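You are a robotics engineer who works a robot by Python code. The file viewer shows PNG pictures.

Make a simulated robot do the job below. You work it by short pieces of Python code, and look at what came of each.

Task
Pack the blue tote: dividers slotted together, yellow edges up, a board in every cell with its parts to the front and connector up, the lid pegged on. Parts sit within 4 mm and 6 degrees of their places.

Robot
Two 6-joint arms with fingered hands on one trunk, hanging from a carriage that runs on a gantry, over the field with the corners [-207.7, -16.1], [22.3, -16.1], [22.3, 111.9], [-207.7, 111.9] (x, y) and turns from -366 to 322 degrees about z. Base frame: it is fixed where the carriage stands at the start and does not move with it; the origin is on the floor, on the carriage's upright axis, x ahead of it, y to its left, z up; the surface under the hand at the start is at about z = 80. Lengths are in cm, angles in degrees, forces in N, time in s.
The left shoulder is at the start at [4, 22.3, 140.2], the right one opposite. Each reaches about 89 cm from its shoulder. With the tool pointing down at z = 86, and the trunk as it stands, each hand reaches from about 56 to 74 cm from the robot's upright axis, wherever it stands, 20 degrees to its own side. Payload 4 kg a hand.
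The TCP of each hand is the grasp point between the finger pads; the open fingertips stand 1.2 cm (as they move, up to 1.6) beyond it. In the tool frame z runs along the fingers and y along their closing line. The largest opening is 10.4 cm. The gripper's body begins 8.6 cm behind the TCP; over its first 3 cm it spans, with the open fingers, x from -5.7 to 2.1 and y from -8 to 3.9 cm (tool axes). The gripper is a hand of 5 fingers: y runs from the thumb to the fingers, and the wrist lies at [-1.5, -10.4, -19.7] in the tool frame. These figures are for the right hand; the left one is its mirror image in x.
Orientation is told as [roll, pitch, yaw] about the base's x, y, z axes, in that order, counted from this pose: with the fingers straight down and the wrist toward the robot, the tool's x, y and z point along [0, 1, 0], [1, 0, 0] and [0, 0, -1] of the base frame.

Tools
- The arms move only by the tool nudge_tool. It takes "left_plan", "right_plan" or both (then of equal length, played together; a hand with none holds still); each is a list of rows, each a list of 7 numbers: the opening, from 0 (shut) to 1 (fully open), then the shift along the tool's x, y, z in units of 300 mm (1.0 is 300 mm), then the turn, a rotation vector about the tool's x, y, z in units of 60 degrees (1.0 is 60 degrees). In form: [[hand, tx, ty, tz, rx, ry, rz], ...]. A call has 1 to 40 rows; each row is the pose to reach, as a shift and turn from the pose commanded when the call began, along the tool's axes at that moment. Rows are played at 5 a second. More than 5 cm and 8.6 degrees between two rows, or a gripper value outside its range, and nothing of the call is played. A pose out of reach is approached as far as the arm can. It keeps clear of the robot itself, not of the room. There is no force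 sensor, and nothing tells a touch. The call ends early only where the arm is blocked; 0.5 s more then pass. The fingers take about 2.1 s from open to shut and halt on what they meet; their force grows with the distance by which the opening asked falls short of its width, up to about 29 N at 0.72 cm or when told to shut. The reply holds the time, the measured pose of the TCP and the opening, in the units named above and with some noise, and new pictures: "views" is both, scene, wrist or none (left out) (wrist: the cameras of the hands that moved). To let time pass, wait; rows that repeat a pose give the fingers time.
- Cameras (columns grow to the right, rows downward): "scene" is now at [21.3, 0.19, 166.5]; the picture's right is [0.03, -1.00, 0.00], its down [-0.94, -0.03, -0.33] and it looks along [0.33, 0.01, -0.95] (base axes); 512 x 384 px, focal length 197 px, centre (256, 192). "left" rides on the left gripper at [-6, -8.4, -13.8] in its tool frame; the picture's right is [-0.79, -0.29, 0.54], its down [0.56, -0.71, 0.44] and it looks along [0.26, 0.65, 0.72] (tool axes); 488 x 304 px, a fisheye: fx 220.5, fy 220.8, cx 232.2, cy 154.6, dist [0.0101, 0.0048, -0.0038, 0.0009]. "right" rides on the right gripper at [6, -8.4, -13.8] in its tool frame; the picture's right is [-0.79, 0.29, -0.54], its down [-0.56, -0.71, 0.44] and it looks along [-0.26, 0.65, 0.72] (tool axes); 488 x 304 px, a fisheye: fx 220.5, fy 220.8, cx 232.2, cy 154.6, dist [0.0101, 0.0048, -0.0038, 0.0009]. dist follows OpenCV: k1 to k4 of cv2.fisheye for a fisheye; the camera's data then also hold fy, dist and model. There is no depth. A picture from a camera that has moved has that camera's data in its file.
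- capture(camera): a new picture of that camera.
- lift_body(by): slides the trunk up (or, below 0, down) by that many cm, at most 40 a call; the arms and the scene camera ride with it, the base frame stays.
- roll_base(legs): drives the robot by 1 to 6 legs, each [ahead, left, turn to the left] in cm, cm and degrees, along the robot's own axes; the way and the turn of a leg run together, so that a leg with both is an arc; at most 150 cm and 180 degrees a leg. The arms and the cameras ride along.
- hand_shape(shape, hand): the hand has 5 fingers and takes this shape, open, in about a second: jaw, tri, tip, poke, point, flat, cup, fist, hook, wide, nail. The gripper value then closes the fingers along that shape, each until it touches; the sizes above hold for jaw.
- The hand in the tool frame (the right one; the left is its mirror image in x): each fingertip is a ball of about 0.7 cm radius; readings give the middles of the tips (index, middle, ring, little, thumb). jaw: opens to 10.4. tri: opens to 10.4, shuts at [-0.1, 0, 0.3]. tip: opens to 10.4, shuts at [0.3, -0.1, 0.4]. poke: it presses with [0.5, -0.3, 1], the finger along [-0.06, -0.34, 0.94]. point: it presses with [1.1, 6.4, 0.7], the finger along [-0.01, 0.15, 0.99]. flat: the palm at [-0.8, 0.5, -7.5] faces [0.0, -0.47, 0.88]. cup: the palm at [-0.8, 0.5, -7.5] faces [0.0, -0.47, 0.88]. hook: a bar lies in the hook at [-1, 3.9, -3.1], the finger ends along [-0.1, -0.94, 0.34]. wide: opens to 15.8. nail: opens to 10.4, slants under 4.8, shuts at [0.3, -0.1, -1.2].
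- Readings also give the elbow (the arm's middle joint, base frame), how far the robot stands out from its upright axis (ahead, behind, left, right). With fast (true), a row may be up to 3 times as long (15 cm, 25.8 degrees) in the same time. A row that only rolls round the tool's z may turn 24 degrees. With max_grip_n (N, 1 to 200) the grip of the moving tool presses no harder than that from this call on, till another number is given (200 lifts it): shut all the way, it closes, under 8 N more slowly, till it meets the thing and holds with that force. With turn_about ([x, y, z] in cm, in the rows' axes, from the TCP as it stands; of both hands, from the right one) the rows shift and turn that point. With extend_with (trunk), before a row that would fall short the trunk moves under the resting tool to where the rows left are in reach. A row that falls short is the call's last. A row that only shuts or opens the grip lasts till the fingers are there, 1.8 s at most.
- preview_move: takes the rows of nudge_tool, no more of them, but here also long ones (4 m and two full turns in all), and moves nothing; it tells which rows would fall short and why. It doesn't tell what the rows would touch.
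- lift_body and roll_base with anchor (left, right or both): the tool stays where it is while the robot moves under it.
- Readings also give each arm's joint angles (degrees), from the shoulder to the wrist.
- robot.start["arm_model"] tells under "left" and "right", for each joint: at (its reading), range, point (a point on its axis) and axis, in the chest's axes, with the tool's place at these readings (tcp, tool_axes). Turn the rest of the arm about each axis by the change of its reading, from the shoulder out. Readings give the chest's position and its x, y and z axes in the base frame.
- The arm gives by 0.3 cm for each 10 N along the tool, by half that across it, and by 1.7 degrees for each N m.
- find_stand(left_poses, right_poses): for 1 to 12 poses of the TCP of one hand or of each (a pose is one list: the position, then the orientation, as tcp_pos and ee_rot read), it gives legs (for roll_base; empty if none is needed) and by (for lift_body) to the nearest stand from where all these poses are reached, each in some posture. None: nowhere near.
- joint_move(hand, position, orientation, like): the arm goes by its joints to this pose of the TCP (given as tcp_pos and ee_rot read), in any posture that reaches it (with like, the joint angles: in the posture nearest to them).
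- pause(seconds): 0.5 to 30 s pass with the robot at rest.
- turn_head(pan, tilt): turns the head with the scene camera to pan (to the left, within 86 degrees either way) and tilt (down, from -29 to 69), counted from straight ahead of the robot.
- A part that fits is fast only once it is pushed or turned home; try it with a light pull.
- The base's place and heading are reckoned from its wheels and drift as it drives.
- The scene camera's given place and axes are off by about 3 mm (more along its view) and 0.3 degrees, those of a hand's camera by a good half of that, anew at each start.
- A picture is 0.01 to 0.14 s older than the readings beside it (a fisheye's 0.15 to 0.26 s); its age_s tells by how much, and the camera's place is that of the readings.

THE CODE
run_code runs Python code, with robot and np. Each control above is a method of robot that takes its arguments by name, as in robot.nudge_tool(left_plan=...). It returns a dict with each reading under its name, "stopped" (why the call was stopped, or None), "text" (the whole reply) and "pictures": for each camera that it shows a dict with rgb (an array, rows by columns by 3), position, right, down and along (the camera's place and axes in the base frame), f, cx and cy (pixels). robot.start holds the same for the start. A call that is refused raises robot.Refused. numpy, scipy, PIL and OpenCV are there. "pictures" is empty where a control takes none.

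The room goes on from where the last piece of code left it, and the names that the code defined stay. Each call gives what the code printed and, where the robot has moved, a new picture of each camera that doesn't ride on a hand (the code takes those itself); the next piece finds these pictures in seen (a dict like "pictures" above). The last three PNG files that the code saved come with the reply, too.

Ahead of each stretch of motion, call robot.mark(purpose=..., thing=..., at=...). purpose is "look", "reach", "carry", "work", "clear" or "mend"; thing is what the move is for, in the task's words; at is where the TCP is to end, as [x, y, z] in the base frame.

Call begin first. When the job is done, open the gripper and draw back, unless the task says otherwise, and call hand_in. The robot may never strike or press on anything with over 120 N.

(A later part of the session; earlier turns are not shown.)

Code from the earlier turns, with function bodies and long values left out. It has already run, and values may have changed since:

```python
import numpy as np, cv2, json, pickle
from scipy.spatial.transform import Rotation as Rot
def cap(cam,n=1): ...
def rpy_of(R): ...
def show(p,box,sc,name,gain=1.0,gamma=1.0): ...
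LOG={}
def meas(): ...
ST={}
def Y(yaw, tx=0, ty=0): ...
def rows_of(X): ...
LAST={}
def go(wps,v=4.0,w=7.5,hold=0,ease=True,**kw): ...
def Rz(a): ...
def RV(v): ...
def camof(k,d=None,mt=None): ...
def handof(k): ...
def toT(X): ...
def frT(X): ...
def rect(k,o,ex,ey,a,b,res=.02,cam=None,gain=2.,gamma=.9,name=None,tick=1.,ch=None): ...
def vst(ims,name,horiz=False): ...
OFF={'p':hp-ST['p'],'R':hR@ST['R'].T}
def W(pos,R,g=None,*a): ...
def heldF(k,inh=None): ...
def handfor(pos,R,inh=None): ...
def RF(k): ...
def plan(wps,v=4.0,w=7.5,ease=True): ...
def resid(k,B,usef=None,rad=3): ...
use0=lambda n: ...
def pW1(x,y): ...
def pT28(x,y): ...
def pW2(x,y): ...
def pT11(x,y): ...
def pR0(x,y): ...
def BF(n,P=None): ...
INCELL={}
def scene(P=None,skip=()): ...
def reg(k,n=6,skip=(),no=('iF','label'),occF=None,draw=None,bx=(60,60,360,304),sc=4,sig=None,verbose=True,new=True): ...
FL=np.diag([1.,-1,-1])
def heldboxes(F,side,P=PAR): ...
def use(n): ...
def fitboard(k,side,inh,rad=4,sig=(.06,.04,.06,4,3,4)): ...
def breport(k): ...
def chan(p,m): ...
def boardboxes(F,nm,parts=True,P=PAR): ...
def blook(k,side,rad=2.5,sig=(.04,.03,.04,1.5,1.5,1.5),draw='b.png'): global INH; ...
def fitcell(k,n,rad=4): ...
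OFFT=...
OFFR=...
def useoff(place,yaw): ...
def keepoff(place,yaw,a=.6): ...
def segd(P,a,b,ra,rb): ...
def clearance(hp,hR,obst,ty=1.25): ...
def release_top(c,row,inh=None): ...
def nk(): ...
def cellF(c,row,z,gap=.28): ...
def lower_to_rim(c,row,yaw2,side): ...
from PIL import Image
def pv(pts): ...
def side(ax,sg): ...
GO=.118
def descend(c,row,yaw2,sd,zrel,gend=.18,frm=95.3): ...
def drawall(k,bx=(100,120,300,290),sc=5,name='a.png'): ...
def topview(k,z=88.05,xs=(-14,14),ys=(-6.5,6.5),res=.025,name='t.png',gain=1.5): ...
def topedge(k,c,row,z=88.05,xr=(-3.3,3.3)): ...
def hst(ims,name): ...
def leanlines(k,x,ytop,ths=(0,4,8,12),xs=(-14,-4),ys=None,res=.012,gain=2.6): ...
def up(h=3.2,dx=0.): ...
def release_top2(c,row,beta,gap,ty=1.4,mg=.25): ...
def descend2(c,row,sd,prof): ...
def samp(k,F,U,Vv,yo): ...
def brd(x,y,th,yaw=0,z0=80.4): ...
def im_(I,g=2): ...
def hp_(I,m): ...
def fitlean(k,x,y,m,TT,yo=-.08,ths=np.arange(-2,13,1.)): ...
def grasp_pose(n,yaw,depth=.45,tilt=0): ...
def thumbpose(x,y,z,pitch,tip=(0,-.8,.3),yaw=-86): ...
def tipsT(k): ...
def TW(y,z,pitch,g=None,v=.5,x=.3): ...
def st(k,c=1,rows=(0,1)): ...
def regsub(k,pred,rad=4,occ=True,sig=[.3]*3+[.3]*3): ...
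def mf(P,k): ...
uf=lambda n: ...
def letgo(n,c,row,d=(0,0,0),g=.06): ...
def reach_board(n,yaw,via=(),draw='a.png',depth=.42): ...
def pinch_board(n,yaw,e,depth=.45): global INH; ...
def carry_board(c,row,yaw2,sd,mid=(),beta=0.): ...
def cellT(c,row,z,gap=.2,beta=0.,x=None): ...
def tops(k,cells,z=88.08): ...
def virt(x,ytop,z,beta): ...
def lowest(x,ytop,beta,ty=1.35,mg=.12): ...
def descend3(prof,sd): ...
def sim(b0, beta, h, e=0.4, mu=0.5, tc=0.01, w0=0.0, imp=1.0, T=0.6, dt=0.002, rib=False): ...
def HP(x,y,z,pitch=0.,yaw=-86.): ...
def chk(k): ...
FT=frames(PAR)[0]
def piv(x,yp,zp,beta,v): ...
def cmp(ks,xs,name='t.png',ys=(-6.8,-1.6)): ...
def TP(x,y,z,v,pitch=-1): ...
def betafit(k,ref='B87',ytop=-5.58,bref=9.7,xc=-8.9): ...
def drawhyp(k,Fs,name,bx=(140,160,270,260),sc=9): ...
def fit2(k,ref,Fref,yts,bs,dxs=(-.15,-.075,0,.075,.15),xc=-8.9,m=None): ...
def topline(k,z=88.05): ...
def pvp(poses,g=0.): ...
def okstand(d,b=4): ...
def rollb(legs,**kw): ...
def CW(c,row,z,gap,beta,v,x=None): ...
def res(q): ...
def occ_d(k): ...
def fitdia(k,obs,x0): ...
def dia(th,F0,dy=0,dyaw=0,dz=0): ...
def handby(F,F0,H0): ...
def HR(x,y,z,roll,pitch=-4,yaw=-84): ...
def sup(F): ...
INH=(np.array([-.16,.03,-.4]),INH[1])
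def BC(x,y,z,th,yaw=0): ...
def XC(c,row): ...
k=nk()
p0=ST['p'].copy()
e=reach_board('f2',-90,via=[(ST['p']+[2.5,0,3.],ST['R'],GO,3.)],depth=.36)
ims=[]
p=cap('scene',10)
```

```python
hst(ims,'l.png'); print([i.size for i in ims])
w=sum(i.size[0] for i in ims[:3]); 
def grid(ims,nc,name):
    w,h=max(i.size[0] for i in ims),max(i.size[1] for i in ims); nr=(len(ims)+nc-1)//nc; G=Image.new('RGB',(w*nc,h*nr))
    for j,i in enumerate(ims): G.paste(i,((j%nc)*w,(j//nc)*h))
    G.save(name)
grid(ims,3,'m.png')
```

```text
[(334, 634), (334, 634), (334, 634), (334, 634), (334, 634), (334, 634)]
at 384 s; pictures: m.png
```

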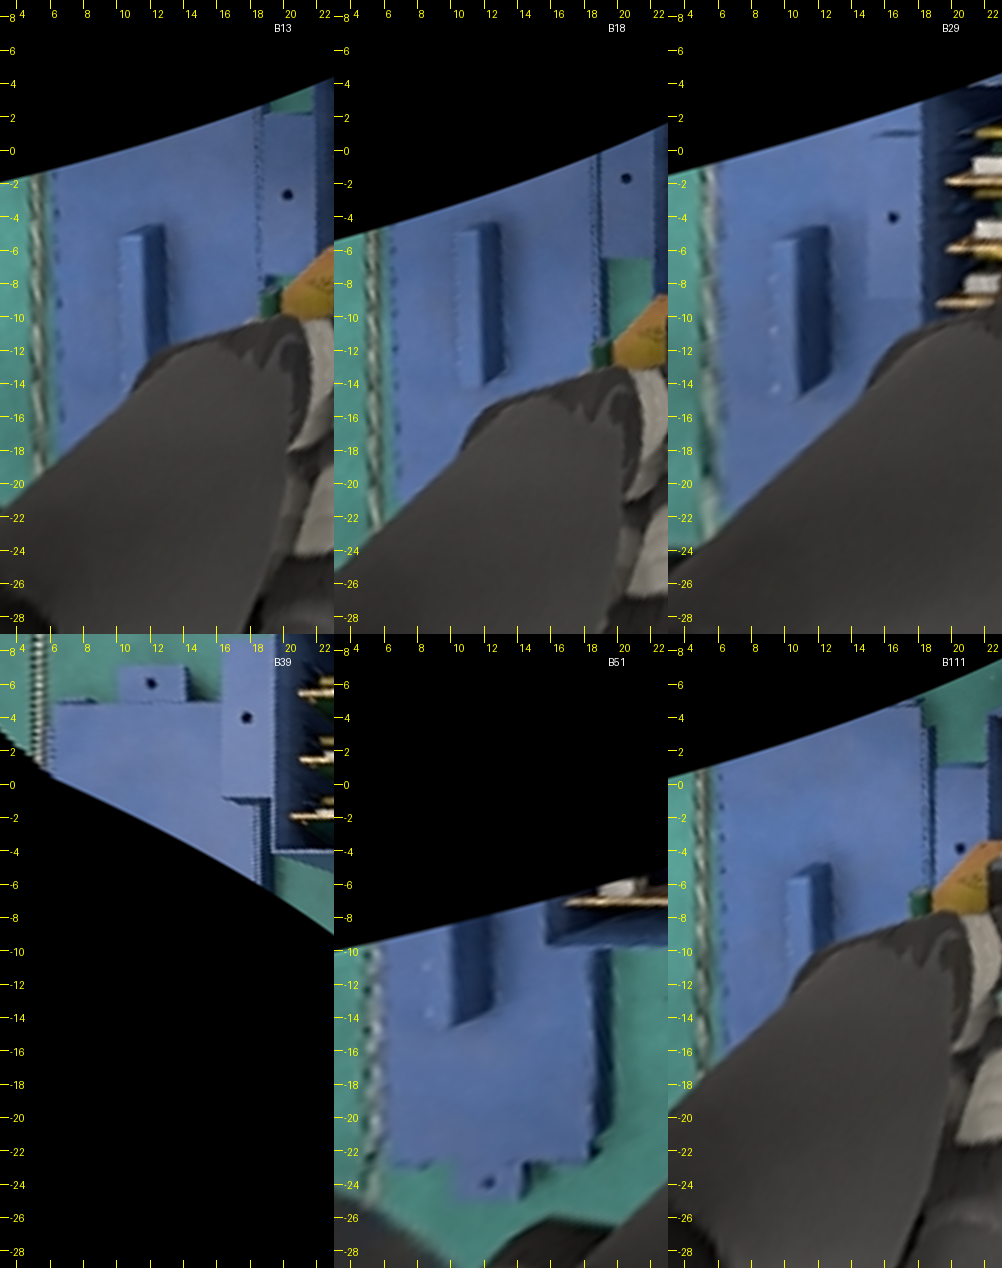

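```python
CUR=np.array([21.2,39.45,5.3,150.])
def asif(S,poses):
    Rr=Rz(CUR[2]-S[2]); return [(np.r_[CUR[:2],0]+Rr@(np.array(p,float)-np.r_[S[0],S[1],0])+[0,0,CUR[3]-S[3]],Rr@R) for p,R in poses]
def pvs(S,poses,pre=()):
    P=list(pre)+asif(S,poses); rows=[]; prev=np.zeros(3)
    for pos,R in P:
        rv=Rot.from_matrix(ST['R'].T@R).as_rotvec(); a=np.linalg.norm(rv)
        if a>1e-6:
            alt=rv*(1-2*np.pi/a)
            if np.linalg.norm(alt-prev)<np.linalg.norm(rv-prev): rv=alt
        prev=rv
        rows.append([0.]+list(map(float,ST['R'].T@(np.array(pos)-ST['p'])/30))+list(map(float,np.degrees(rv)/60)))
    t=robot.preview_move(right_plan=rows)['text']
    return 'ok' if t.startswith('every') else t[29:105].replace('\n',' ')
pre=[(ST['p']+[0,0,10],ST['R'])]
def jobs(S):
    f=[([48,-3,98],Y(-60)),([48,-3,98],Y(0)),([42,-2,98],Y(60)),([39,-2,97],RV([6,0,0])@Y(95)),([39,-2,87.7],RV([7,0,0])@Y(95))]
    lid=lambda s:[([30,-5,98],Y(0)),([12.4,-8.9,90],Y(0)),([12.4,-8.9,82.5],Y(0)),([12.4,-8.9,94],Y(0)),([28,-5,95],Y(45*s)),([39,-.15,94],Y(90*s)),([39,-.15,90.5],Y(90*s))]
    pg=lambda a:[([50.8,-12.8,93],Y(a)),([50.8,-12.8,82.5],Y(a)),([53.6,-.15,93],Y(a)),([53.6,-.15,89.5],Y(a)),([26.8,-12.8,93],Y(a)),([26.8,-12.8,82.5],Y(a)),([24.4,-.15,93],Y(a)),([24.4,-.15,89.5],Y(a))]
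    return dict(f2=pvs(S,f,pre),lidp=pvs(S,lid(1),pre),lidm=pvs(S,lid(-1),pre),peg0=pvs(S,pg(0),pre),peg45=pvs(S,pg(-45),pre))
for S in [(-8,36,5.3,150),(-12,36,5.3,150),(-8,32,5.3,150),(-8,39.5,5.3,146),(-14,32,5.3,150),(-4,36,-15,150),(-8,36,-15,150)]:
    print(S); 
    for a,b in jobs(S).items(): print('   ',a,b)
```

```text
(-8, 36, 5.3, 150)
    f2 row 6 (row 6: the arm is stretched; short by 2.1 cm and 0.0 degrees; the las
    lidp row 3, 5, 6 (row 3: the arm can't take that pose from this posture; short by
    lidm row 3, 5 (row 3: the arm can't take that pose from this posture; short by 1.
    peg0 row 3, 4 (row 3: the arm is stretched; short by 4.7 cm and 0.0 degrees; anot
    peg45 row 3, 4 (row 3: the arm is stretched; short by 4.1 cm and 0.0 degrees; anot
(-12, 36, 5.3, 150)
    f2 row 6 (row 6: the arm is stretched; short by 6.4 cm and 1.0 degrees; the las
    lidp ok
    lidm ok
    peg0 row 3, 4 (row 3: the arm is stretched; short by 9.5 cm and 0.0 degrees; anot
    peg45 row 3, 4 (row 3: the arm is stretched; short by 8.6 cm and 0.0 degrees; anot
(-8, 32, 5.3, 150)
    f2 ok
    lidp ok
    lidm ok
    peg0 row 3 (row 3: the arm is stretched; short by 2.5 cm and 0.0 degrees; another
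    peg45 row 3 (row 3: joint 3 at its end (1 is at the shoulder); short by 2.4 cm and
(-8, 39.5, 5.3, 146)
    f2 row 6 (row 6: the arm is stretched; short by 0.8 cm and 0.0 degrees; the las
    lidp row 3, 4, 5, 6, 7, 8 (row 3: joint 1 at its end (1 is at the shoulder); shor
    lidm row 3, 4, 5, 6 (row 3: joint 1 at its end (1 is at the shoulder); short by 3
    peg0 row 3 (row 3: the arm is stretched; short by 3.3 cm and 0.0 degrees; another
    peg45 row 3 (row 3: the arm is stretched; short by 1.8 cm and 0.0 degrees; another
(-14, 32, 5.3, 150)
    f2 row 6 (row 6: the arm is stretched; short by 6.1 cm and 1.0 degrees; the las
    lidp ok
    lidm ok
    peg0 row 3, 4 (row 3: the arm is stretched; short by 9.4 cm and 0.0 degrees; anot
    peg45 row 3, 4, 5 (row 3: the arm is stretched; short by 9.2 cm and 0.0 degrees; a
(-4, 36, -15, 150)
    f2 row 6 (row 6: the arm is stretched; short by 5.9 cm and 1.0 degrees; the las
    lidp ok
    lidm row 7, 8 (row 7: the arm would meet the robot's body; short by 4.2 cm and 16
    peg0 row 3, 4 (row 3: the arm is stretched; short by 9.1 cm and 0.0 degrees; anot
    peg45 row 3, 4 (row 3: joint 3 at its end (1 is at the shoulder); short by 7.8 cm 
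(-8, 36, -15, 150)
    f2 row 5, 6 (row 5: the arm is stretched; short by 0.6 cm and 7.0 degrees; the 
    lidp row 8 (row 8: the arm is stretched; short by 3.3 cm and 0.0 degrees; the las
    lidm row 7, 8 (row 7: the arm would meet the robot's body; short by 4.6 cm and 17
    peg0 row 2, 3, 4, 5 (row 2: the arm is stretched; short by 2.2 cm and 9.0 degrees
    peg45 row 2, 3, 4, 5 (row 2: joint 3 at its end (1 is at the shoulder); short by 2
at 384 s; pictures: scene
```

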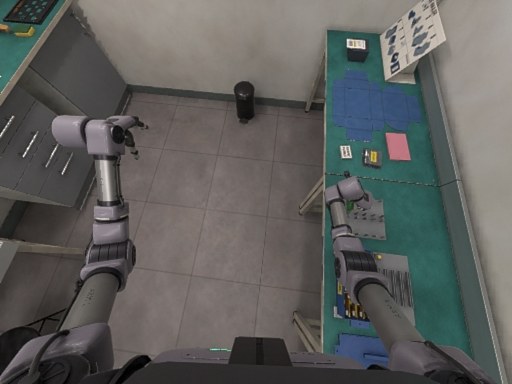

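```python
for S in [(-7,28,5.3,150),(-5,28,5.3,150),(-8,25,5.3,150),(-8,30,5.3,147),(-9,28,5.3,146),(-6,24,5.3,150)]:
    print(S,{a:b[:50] for a,b in jobs(S).items()})
```

```text
(-7, 28, 5.3, 150) {'f2': 'ok', 'lidp': 'ok', 'lidm': 'ok', 'peg0': 'ok', 'peg45': 'ok'}
(-5, 28, 5.3, 150) {'f2': 'ok', 'lidp': 'ok', 'lidm': 'ok', 'peg0': 'ok', 'peg45': 'ok'}
(-8, 25, 5.3, 150) {'f2': 'ok', 'lidp': 'ok', 'lidm': 'ok', 'peg0': 'ok', 'peg45': 'row 3, 8 (row 3: joint 3 at its end (1 is at the s'}
(-8, 30, 5.3, 147) {'f2': 'ok', 'lidp': 'ok', 'lidm': 'ok', 'peg0': 'ok', 'peg45': 'ok'}
(-9, 28, 5.3, 146) {'f2': 'ok', 'lidp': 'ok', 'lidm': 'ok', 'peg0': 'ok', 'peg45': 'ok'}
(-6, 24, 5.3, 150) {'f2': 'ok', 'lidp': 'ok', 'lidm': "row 7 (row 7: the arm would meet the robot's body;", 'peg0': 'ok', 'peg45': "row 8, 9 (row 8: the arm would meet the robot's bo"}
at 384 s; pictures: scene
```

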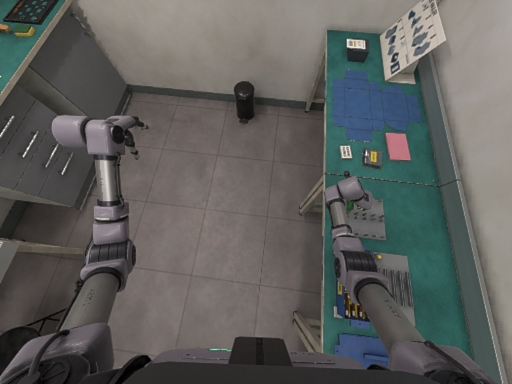

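```python
SD=pinch_board('f2',-90,e,depth=.33); print(SD,LAST['r']['right_fingertips'])
t_=np.array(LAST['r']['right_fingertips']); assert t_[1,1]-t_[4,1]>.7
robot.mark(purpose='carry',thing='board',at=[39.,-2.,87.8])
p0=ST['p'].copy(); R_=ST['R'].copy()
r=go([(p0+[0,0,3.6],R_,None,1.6),(p0+[0,0,8.7],R_,None,3),(p0+[-1,1.5,10.3],R_,None,3)])
assert not r['stopped']
r=rollb([[-28.1,-8.44,0]])
r=robot.pause(seconds=.5); LAST['r']=r
M=[meas() for i in range(6)]; print(np.array([m[0] for m in M]),r['right_tcp_pos'],r['right_ee_rot'],r['robot x, y, heading'],r['right_fingertips'])
k=nk(); reg(k,occF=heldF,sig=[.5]*3+[.5]*3,draw='a.png',bx=(20,20,420,304),sc=3)
```

```text
t 386.3 rows 3 stopped None | at [74.05  0.04 87.97] [  0.17   0.16 -87.5 ] err [ 0.04 -0.53  0.25] [-0.19 -0.36 -0.49] gap 0.0 chest 149.99
grn [[0.54, 0.47, 0.45], [-0.95, 0.42, 0.34], [-2.72, -0.63, -6.49], [-4.32, -0.76, -6.99], [-0.03, -0.57, 0.2]]
t 388.0 rows 6 stopped None | at [72.81  1.35 98.08] [  0.14   0.01 -87.44] err [-0.2  -0.72  0.07] [-0.33 -0.33 -0.44] gap 0.0 chest 149.99
t 390.2 None [21.27 39.37  5.2 ] [-5.81 28.69  5.5 ] hand [46.01 -9.72 98.03] [  0.05   0.15 -87.52] err [-0.12 -1.39  0.01] [-0.19 -0.24 -0.82]
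[[45.98 -9.72 98.04]
 [45.98 -9.72 98.04]
 [45.98 -9.72 98.04]
 [45.98 -9.72 98.04]
 [45.98 -9.72 98.04]
 [45.98 -9.72 98.04]] [45.91, -9.49, 98.18] [0.0, 0.2, -87.5] [-5.86, 28.67, 5.5] [[0.54, 0.47, 0.45], [-1.0, 0.5, 0.25], [-2.54, -0.46, -6.5], [-4.36, -0.74, -7.09], [-0.03, -0.57, 0.2]]
B131 n 365 med 0.16 hand [46.01 -9.67 98.23] [ -0.12   0.28 -87.49] | minus cmd [-0.12 -1.34  0.21] [-0.07 -0.06 -0.78]
at 391 s; pictures: scene, a.png
```

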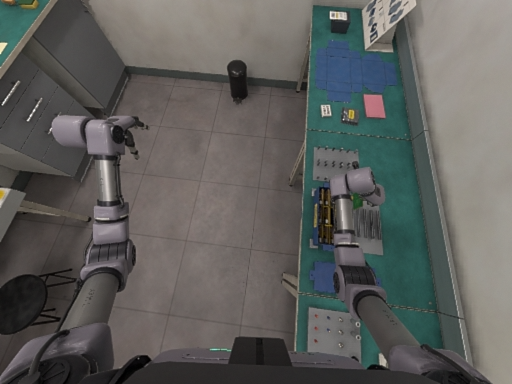

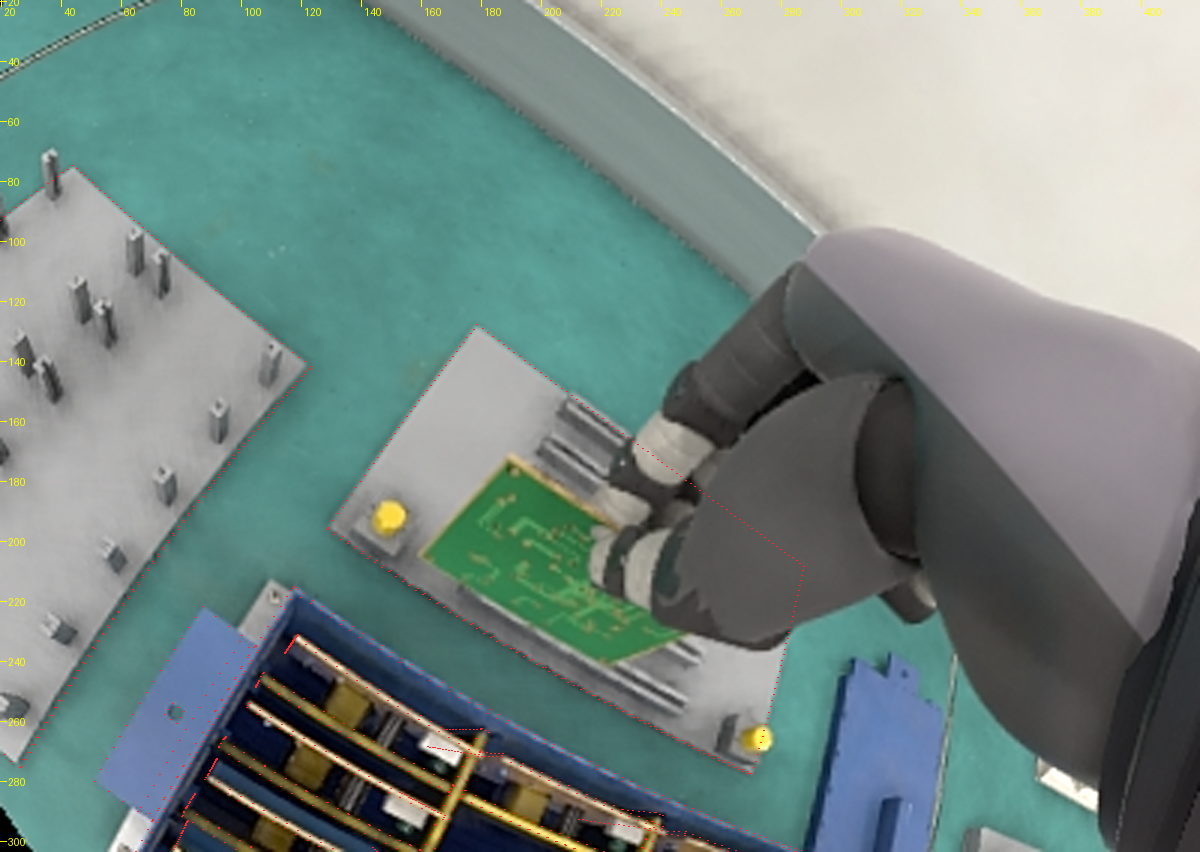

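```python
hp,hR=handof(k); OFF['p']=np.array([0,-.25,.05]); OFF['R']=RV([-.15,-.25,0])
ST['p']=hp-OFF['p']; ST['R']=OFF['R'].T@hR; LOG[k]['cmd']=(ST['p'].copy(),ST['R'].copy())
INH=fitboard(k,SD,INH,rad=4,sig=(.06,.04,.06,3,2.5,3)); print(INH[0],Rot.from_matrix((FL@Rz(180)).T@INH[1]).as_euler('xyz',degrees=True))
OFF['p']=np.array([-.05,-.2,0.]); print(Rot.from_matrix(OFFR['tote',90]).as_rotvec(degrees=True))
tp,tR=handfor(*cellT(1,2,96.8,.28,1)); print(tp,rpy_of(tR))
wps=[(np.array([44.5,-7.,98.3]),Y(-25),None),(np.array([41.5,-4.,98.1]),Y(40),None),W(tp+[.3,0,.8],Rz(-12)@tR),W(tp,tR,None,1.)]
rr=robot.preview_move(right_plan=rows_of(plan(wps,w=8))); print(rr['text'][:200]); assert rr['text'].startswith('every')
r=go(wps,w=8,hold=2); assert not r['stopped']
k=nk(); blook(k,SD,rad=4,sig=(.06,.04,.06,3,2.5,3)); tops(k,[(c,r_) for c in range(3) for r_ in range(4)])
```

```text
held: n 51 med 0.21 d [ 0.24  0.03  0.02 -0.34 -1.38  3.86] +- [0.03 0.03 0.05 0.21 0.45 0.37]
[-0.12 -0.06 -0.35] [-3.58 -1.29 -0.96]
[-0.45 -0.03  0.05]
[38.88 -2.21 96.46] [ 1.21 -4.6  90.93]
every row is in reach
right fingertips at the last pose, as now bent (base frame): [[38.3, -1.6, 95.9], [39.9, -1.6, 96.0], [41.7, -3.0, 102.7], [43.3, -3.3, 103.2], [38.9, -2.7, 96.0]]
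t 396.8 rows 26 stopped None | at [38.76 -2.11 96.35] [ 1.07 -4.39 91.04] err [-0.17 -0.1  -0.1 ] [-0.36 -0.39  0.1 ] gap 0.0 chest 150.1
B132 n 446 med 0.21 hand [38.69 -2.26 96.25] [ 0.72 -4.55 91.14] | minus cmd [-0.24 -0.25 -0.21] [-0.19 -0.74  0.17]
held: n 48 med 0.11 d [ 0.05  0.   -0.01 -1.45  0.99  1.11] +- [0.02 0.03 0.05 0.24 0.35 0.36]
top [-0.13 -2.17 96.58]  bot+ [ 3.67 -2.16 88.9 ]  bot- [-4.07 -2.33 88.97]  rot [-0.5   0.5   1.29]
inh [-0.18 -0.04 -0.34] [-5.05 -0.21  0.07]
[(0, 0, 16, 3.84, 'lean -1.5'), (0, 1, 15, 1.28, 'lean 2.3'), (0, 2, 16, -1.6, 'lean 2.9'), (0, 3, 16, -4.75, 'lean -0.4'), (1, 0, 9, 4.18, 'lean 3.2'), (1, 3, 8, -4.66, 'lean 0.9'), (2, 1, 12, 1.2, 'lean 1.1'), (2, 2, 14, -1.69, 'lean 1.5'), (2, 3, 15, -4.53, 'lean 2.9')] camera [ -6.  -11.6 109.4]
at 397 s; pictures: scene, b.png
```

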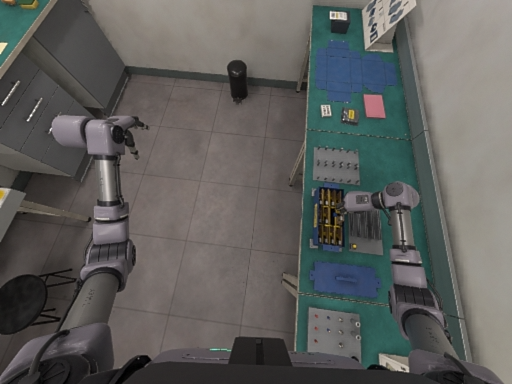

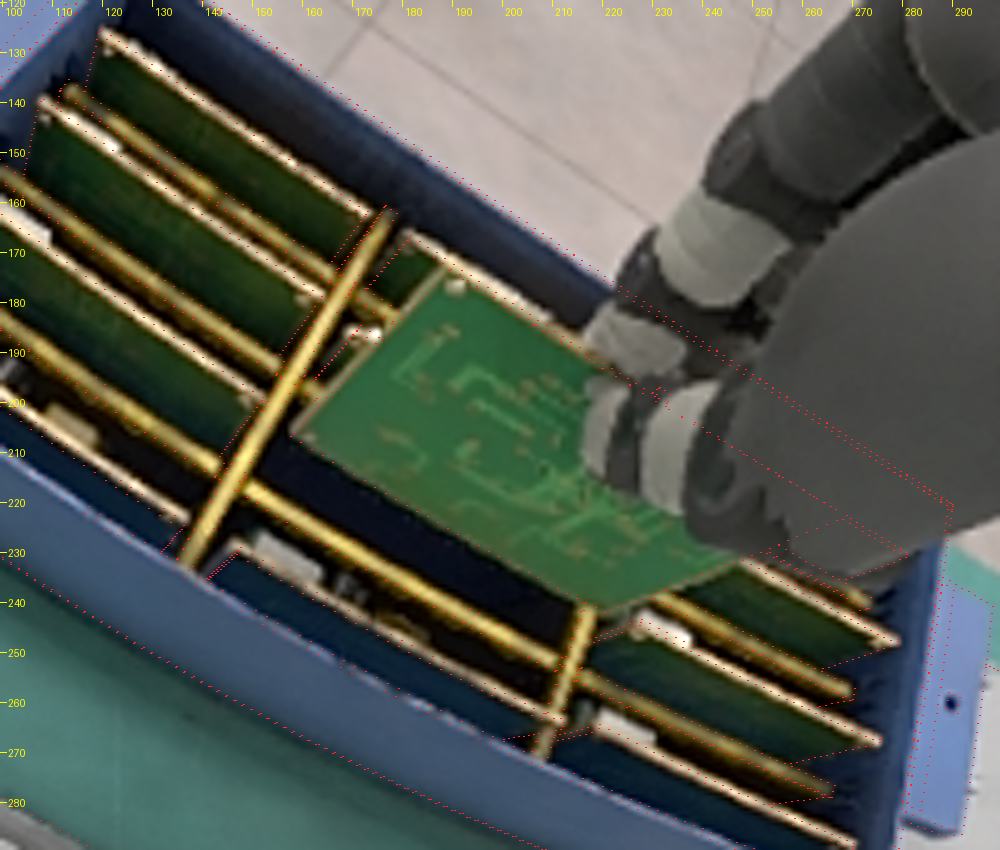

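```python
for b,g in((0,0),(1,0),(2,0),(2,.08),(3,.08),(4,.1)):
    F=cellT(1,2,88.08,g,b); hp,hR=handfor(*F); print(b,g,toT(F[0]),toT(F[0]+F[1]@[0,0,-7.65])[1].round(2),toT(hp),'fing',[round(clearance(hp,hR,[frT([0,1.04,88.1])],ty=ty),2) for ty in(.6,1.0)],'thumb',[round(clearance(hp,hR,[frT([0,-4.64,88.1])],ty=ty),2) for ty in(.6,1.0)])
OFF['p']=np.array([-.12,-.23,-.15]); OFF['R']=RV([-.2,-.55,.12])
k=descend2(1,2,SD,[(95.6,.3,.5,.7),(94.5,.3,.5,.7)])
```

```text
0 0 [ 0.   -1.79 88.08] -1.79 [-0.18 -1.72 87.74] fing [np.float64(0.12), np.float64(0.02)] thumb [np.float64(0.68), np.float64(0.34)]
1 0 [-0.   -1.87 88.08] -1.74 [-0.18 -1.8  87.74] fing [np.float64(0.21), np.float64(0.12)] thumb [np.float64(0.58), np.float64(0.25)]
2 0 [-0.   -1.96 88.08] -1.69 [-0.18 -1.88 87.75] fing [np.float64(0.3), np.float64(0.22)] thumb [np.float64(0.48), np.float64(0.15)]
2 0.08 [ 0.   -2.04 88.08] -1.77 [-0.18 -1.96 87.75] fing [np.float64(0.36), np.float64(0.27)] thumb [np.float64(0.42), np.float64(0.09)]
3 0.08 [ 0.   -2.12 88.08] -1.72 [-0.18 -2.04 87.75] fing [np.float64(0.46), np.float64(0.37)] thumb [np.float64(0.33), np.float64(-0.01)]
4 0.1 [ 0.   -2.23 88.08] -1.69 [-0.18 -2.14 87.75] fing [np.float64(0.57), np.float64(0.49)] thumb [np.float64(0.22), np.float64(-0.11)]
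t 397.8 rows 5 stopped None | at [38.89 -2.07 94.06] [ 0.64 -5.26 89.82] err [-0.06 -0.1  -0.25] [-0.49 -0.13  0.09] gap 0.0 chest 150.1
B133 n 469 med 0.21 hand [38.84 -2.18 94.1 ] [ 0.3  -5.5  89.87] | minus cmd [-0.11 -0.2  -0.21] [-0.25 -0.47  0.1 ]
top [ 0.01 -2.1  94.44]  bot+ [ 3.87 -2.04 86.78]  bot- [-3.87 -2.04 86.79]  rot [ 0.45  0.08 -0.02]
target top [ 0.   -2.13 94.5 ] bottom [ 0.   -2.07 86.85]
at 398 s; pictures: scene, b.png
```

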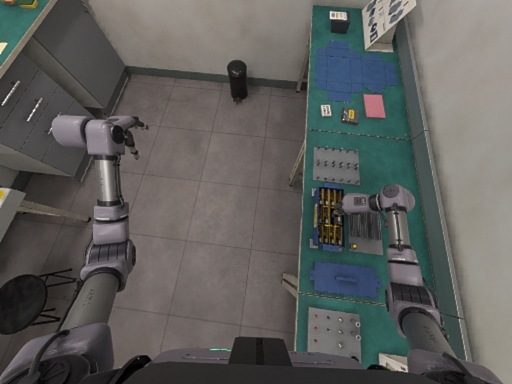

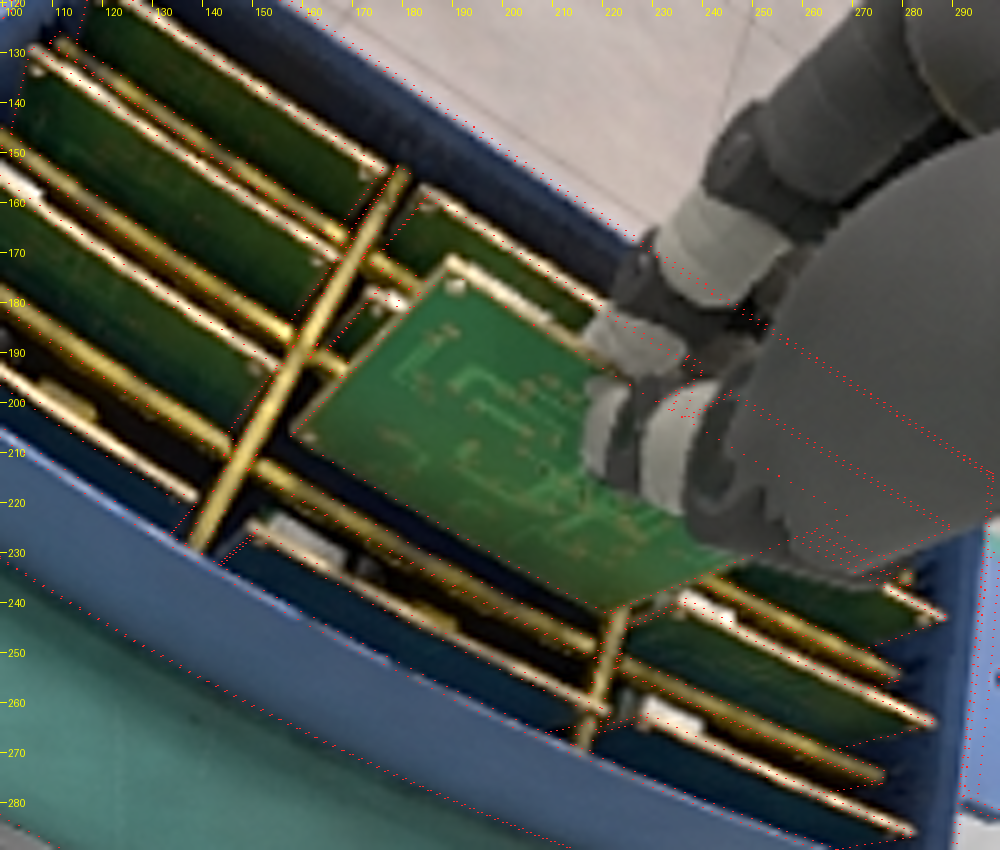

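```python
vst([rect(k,frT([0,0,z]),FT[1][:,0],FT[1][:,1],(-6,6),(-4,0),res=.01,gain=2.,tick=.5)[0] for z in (86.49,86.79)],'t.png'); print(toT(camof(k)['position']))
```

```text
[ -6.17 -11.65 107.07]
at 398 s; pictures: t.png
```

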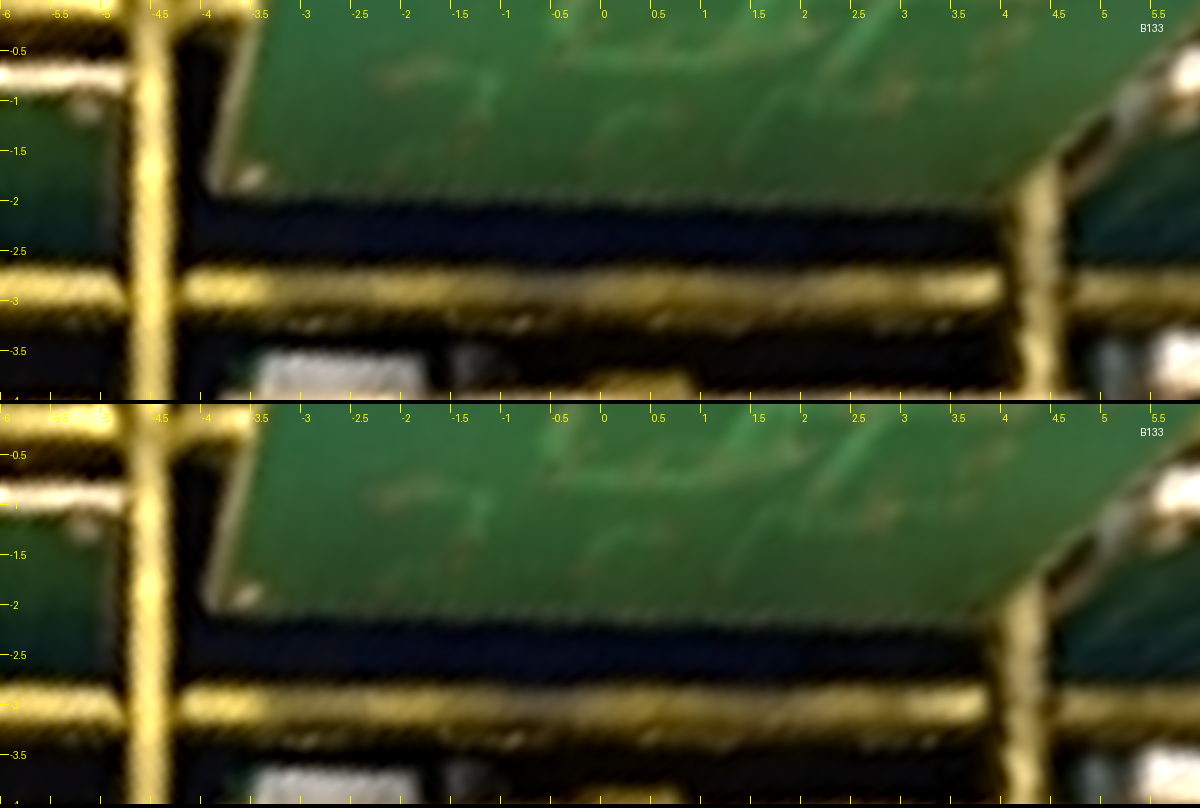

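```python
k=descend2(1,2,SD,[(93.6,.3,.5,.6),(91.5,.3,.5,1.),(89.8,.22,1,1.),(88.35,.06,1.5,.8)])
print(LOG[k]['tips'][[0,1,4]]); tops(k,[(1,1),(1,3)])
```

```text
t 399.7 rows 9 stopped None | at [38.83 -2.15 88.16] [ 0.66 -6.53 89.76] err [-0.1  -0.31 -0.07] [-0.26 -0.03  0.02] gap 0.0 chest 150.1
B134 n 393 med 0.20 hand [38.81 -2.16 87.97] [ 0.18 -6.67 89.87] | minus cmd [-0.13 -0.31 -0.26] [-0.12 -0.52  0.08]
top [-0.02 -2.09 88.3 ]  bot+ [ 3.85 -1.87 80.66]  bot- [-3.89 -1.87 80.65]  rot [ 1.63 -0.04 -0.03]
target top [ 0.   -1.98 88.35] bottom [ 0.   -1.78 80.7 ]
[[ 0.54  0.47  0.45]
 [-1.    0.5   0.25]
 [-0.03 -0.57  0.2 ]]
[(1, 1, 6, 1.1, 'lean -0.4'), (1, 3, 7, -4.69, 'lean 0.5')] camera [ -6.2 -11.9 100.7]
at 400 s; pictures: scene, b.png
```

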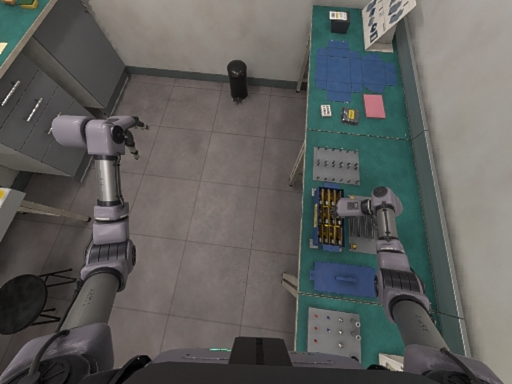

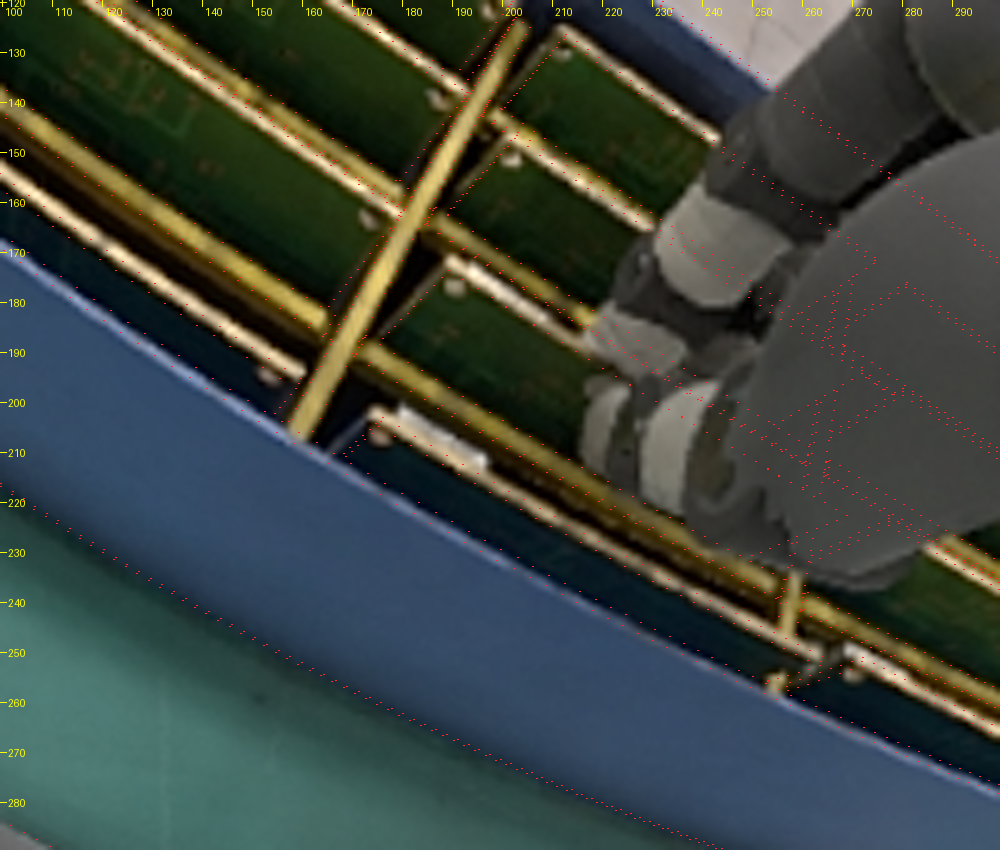

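```python
r=go([(ST['p']+[0,.16,-.12],ST['R'],None,.2),(ST['p']+[0,.16,-.42],ST['R'],None,.3)],hold=2,ease=False)
k=nk(); reg(k,occF=heldF); breport(k); print(LOG[k]['tips'][[0,1,4]])
```

```text
t 400.9 rows 4 stopped None | at [38.98 -1.83 87.89] [ 0.48 -6.64 89.69] err [ 0.04 -0.14  0.09] [-0.15 -0.21 -0.07] gap 0.0 chest 150.1
B135 n 399 med 0.20 hand [38.88 -1.99 87.75] [ 0.21 -6.99 89.85] | minus cmd [-0.06 -0.31 -0.06] [ 0.2  -0.49  0.05]
top [ 0.05 -1.93 88.09]  bot+ [ 3.92 -1.67 80.44]  bot- [-3.82 -1.66 80.44]  rot [ 1.95 -0.01 -0.05]
[[ 0.54  0.47  0.45]
 [-1.    0.5   0.25]
 [-0.03 -0.57  0.2 ]]
at 401 s; pictures: scene
```

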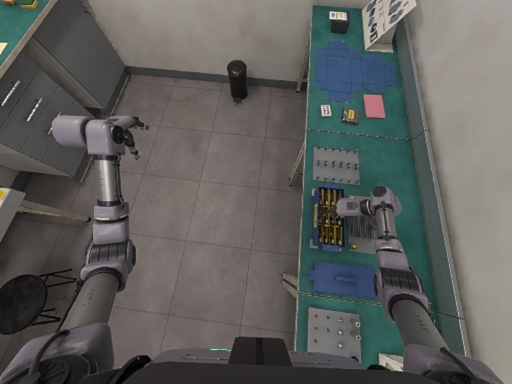

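```python
r=letgo('f2',1,2,d=(0,0,.1),g=.055)
INCELL['f2']=(np.array([.03,-1.85,88.1]),RV([1,0,0]))
p0=ST['p'].copy(); R_=ST['R'].copy()
robot.mark(purpose='reach',thing='lid',at=[12.4,-8.9,82.5])
wps=[(p0+[0,0,.8],R_,None,.5),(p0+[0,0,2.],R_,None,1.2),(np.array([36.5,-3.,93.5]),Y(70),.3,2.5),(np.array([31.,-4.5,95.]),Y(40),None,3)]
rr=robot.preview_move(right_plan=rows_of(plan(wps,ease=False))); print(rr['text'][:100]); assert rr['text'].startswith('every')
r=go(wps,hold=2,ease=False)
k=nk(); reg(k,verbose=True); tops(k,[(c,r_) for c in range(3) for r_ in range(4)])
topview(k,res=.02,z=88.08); show(LOG[k],(0,0,488,304),3,'a.png',gain=1.4)
p=cap('scene',10); LOG['S2']=p; show(p,(295,170,405,310),8,'b.png',gain=1.3)
```

```text
t 402.2 None gap 0.48
every row is in reach
right fingertips at the last pose, as now bent (base frame): [[31.3, -3.6, 94.
t 404.9 rows 13 stopped None | at [30.95 -4.76 94.81] [-0.56 -0.01 40.06] err [-0.05 -0.26 -0.19] [-0.42 -0.36  0.06] gap 2.91 chest 150.1
B136 n 302 med 0.21 hand [30.97 -4.84 94.79] [-0.59  0.13 40.3 ] | minus cmd [-0.03 -0.34 -0.21] [-0.53 -0.28  0.3 ]
[(0, 0, 14, 3.84, 'lean -1.5'), (0, 1, 15, 1.28, 'lean 2.3'), (0, 2, 14, -1.58, 'lean 3.2'), (0, 3, 13, -4.75, 'lean -0.4'), (1, 0, 16, 4.12, 'lean 2.3'), (1, 1, 9, 1.22, 'lean 1.4'), (1, 3, 11, -4.67, 'lean 0.8')] camera [-18.4  -5.4 108.5]
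at 405 s; pictures: scene, t.png, a.png, b.png
```

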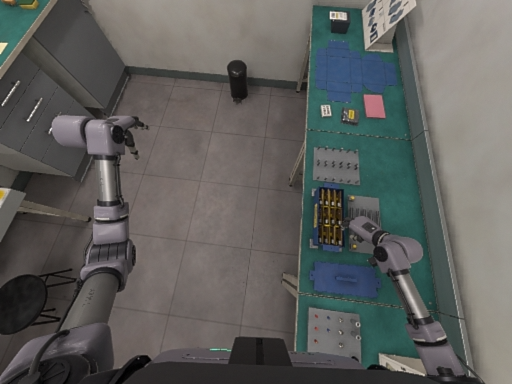

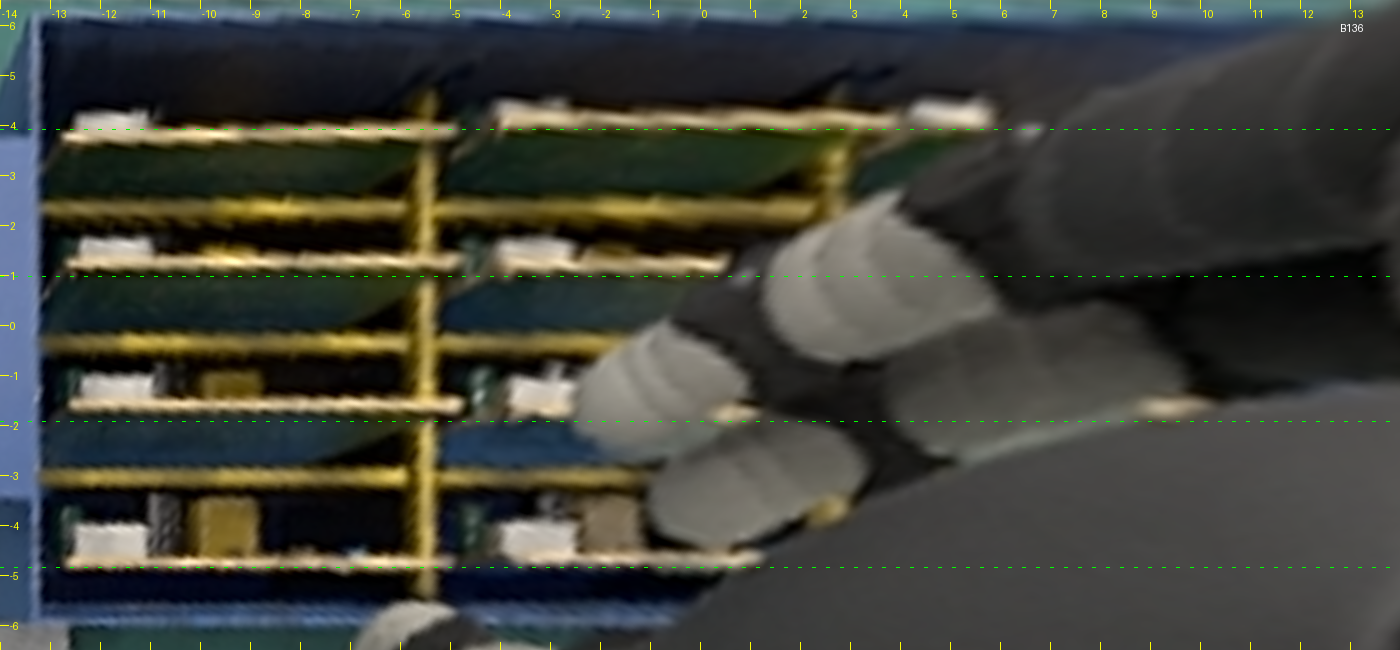

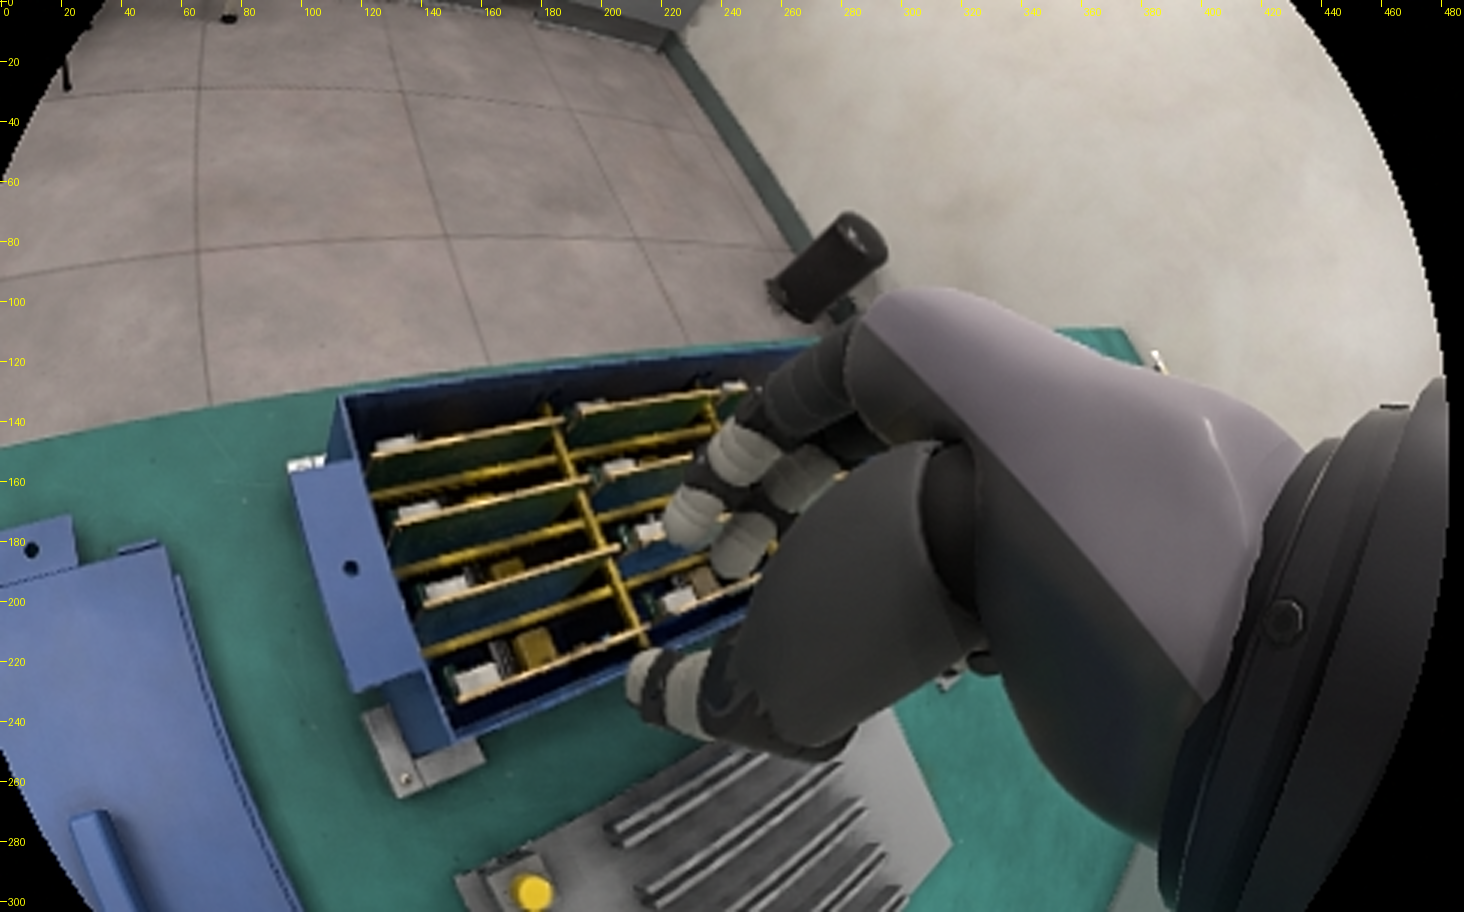

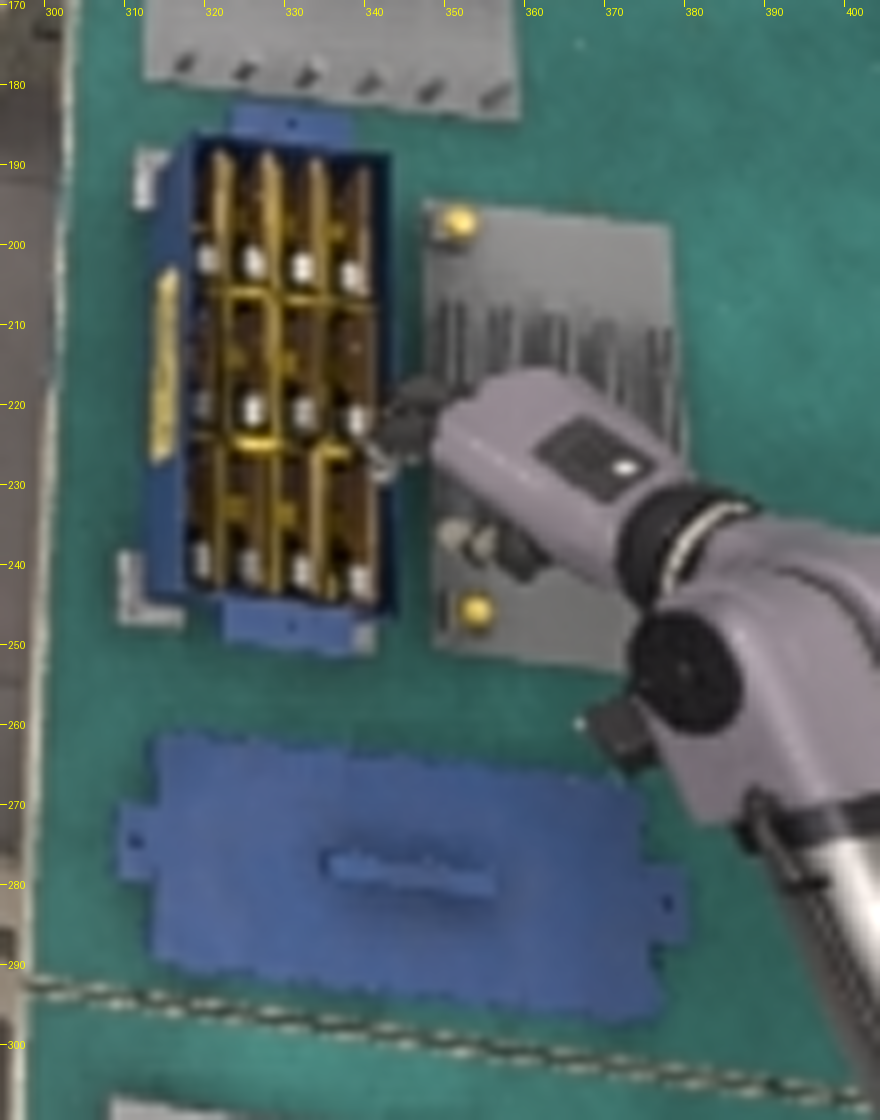

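```python
show(LOG['B136'],(0,160,130,304),9,'a.png',gain=1.7)
show(LOG['B131'],(270,225,350,304),13,'b.png',gain=1.5)
show(LOG['B105'],(240,210,340,304),11,'c.png',gain=1.5)
```

```text
at 405 s; pictures: a.png, b.png, c.png
```

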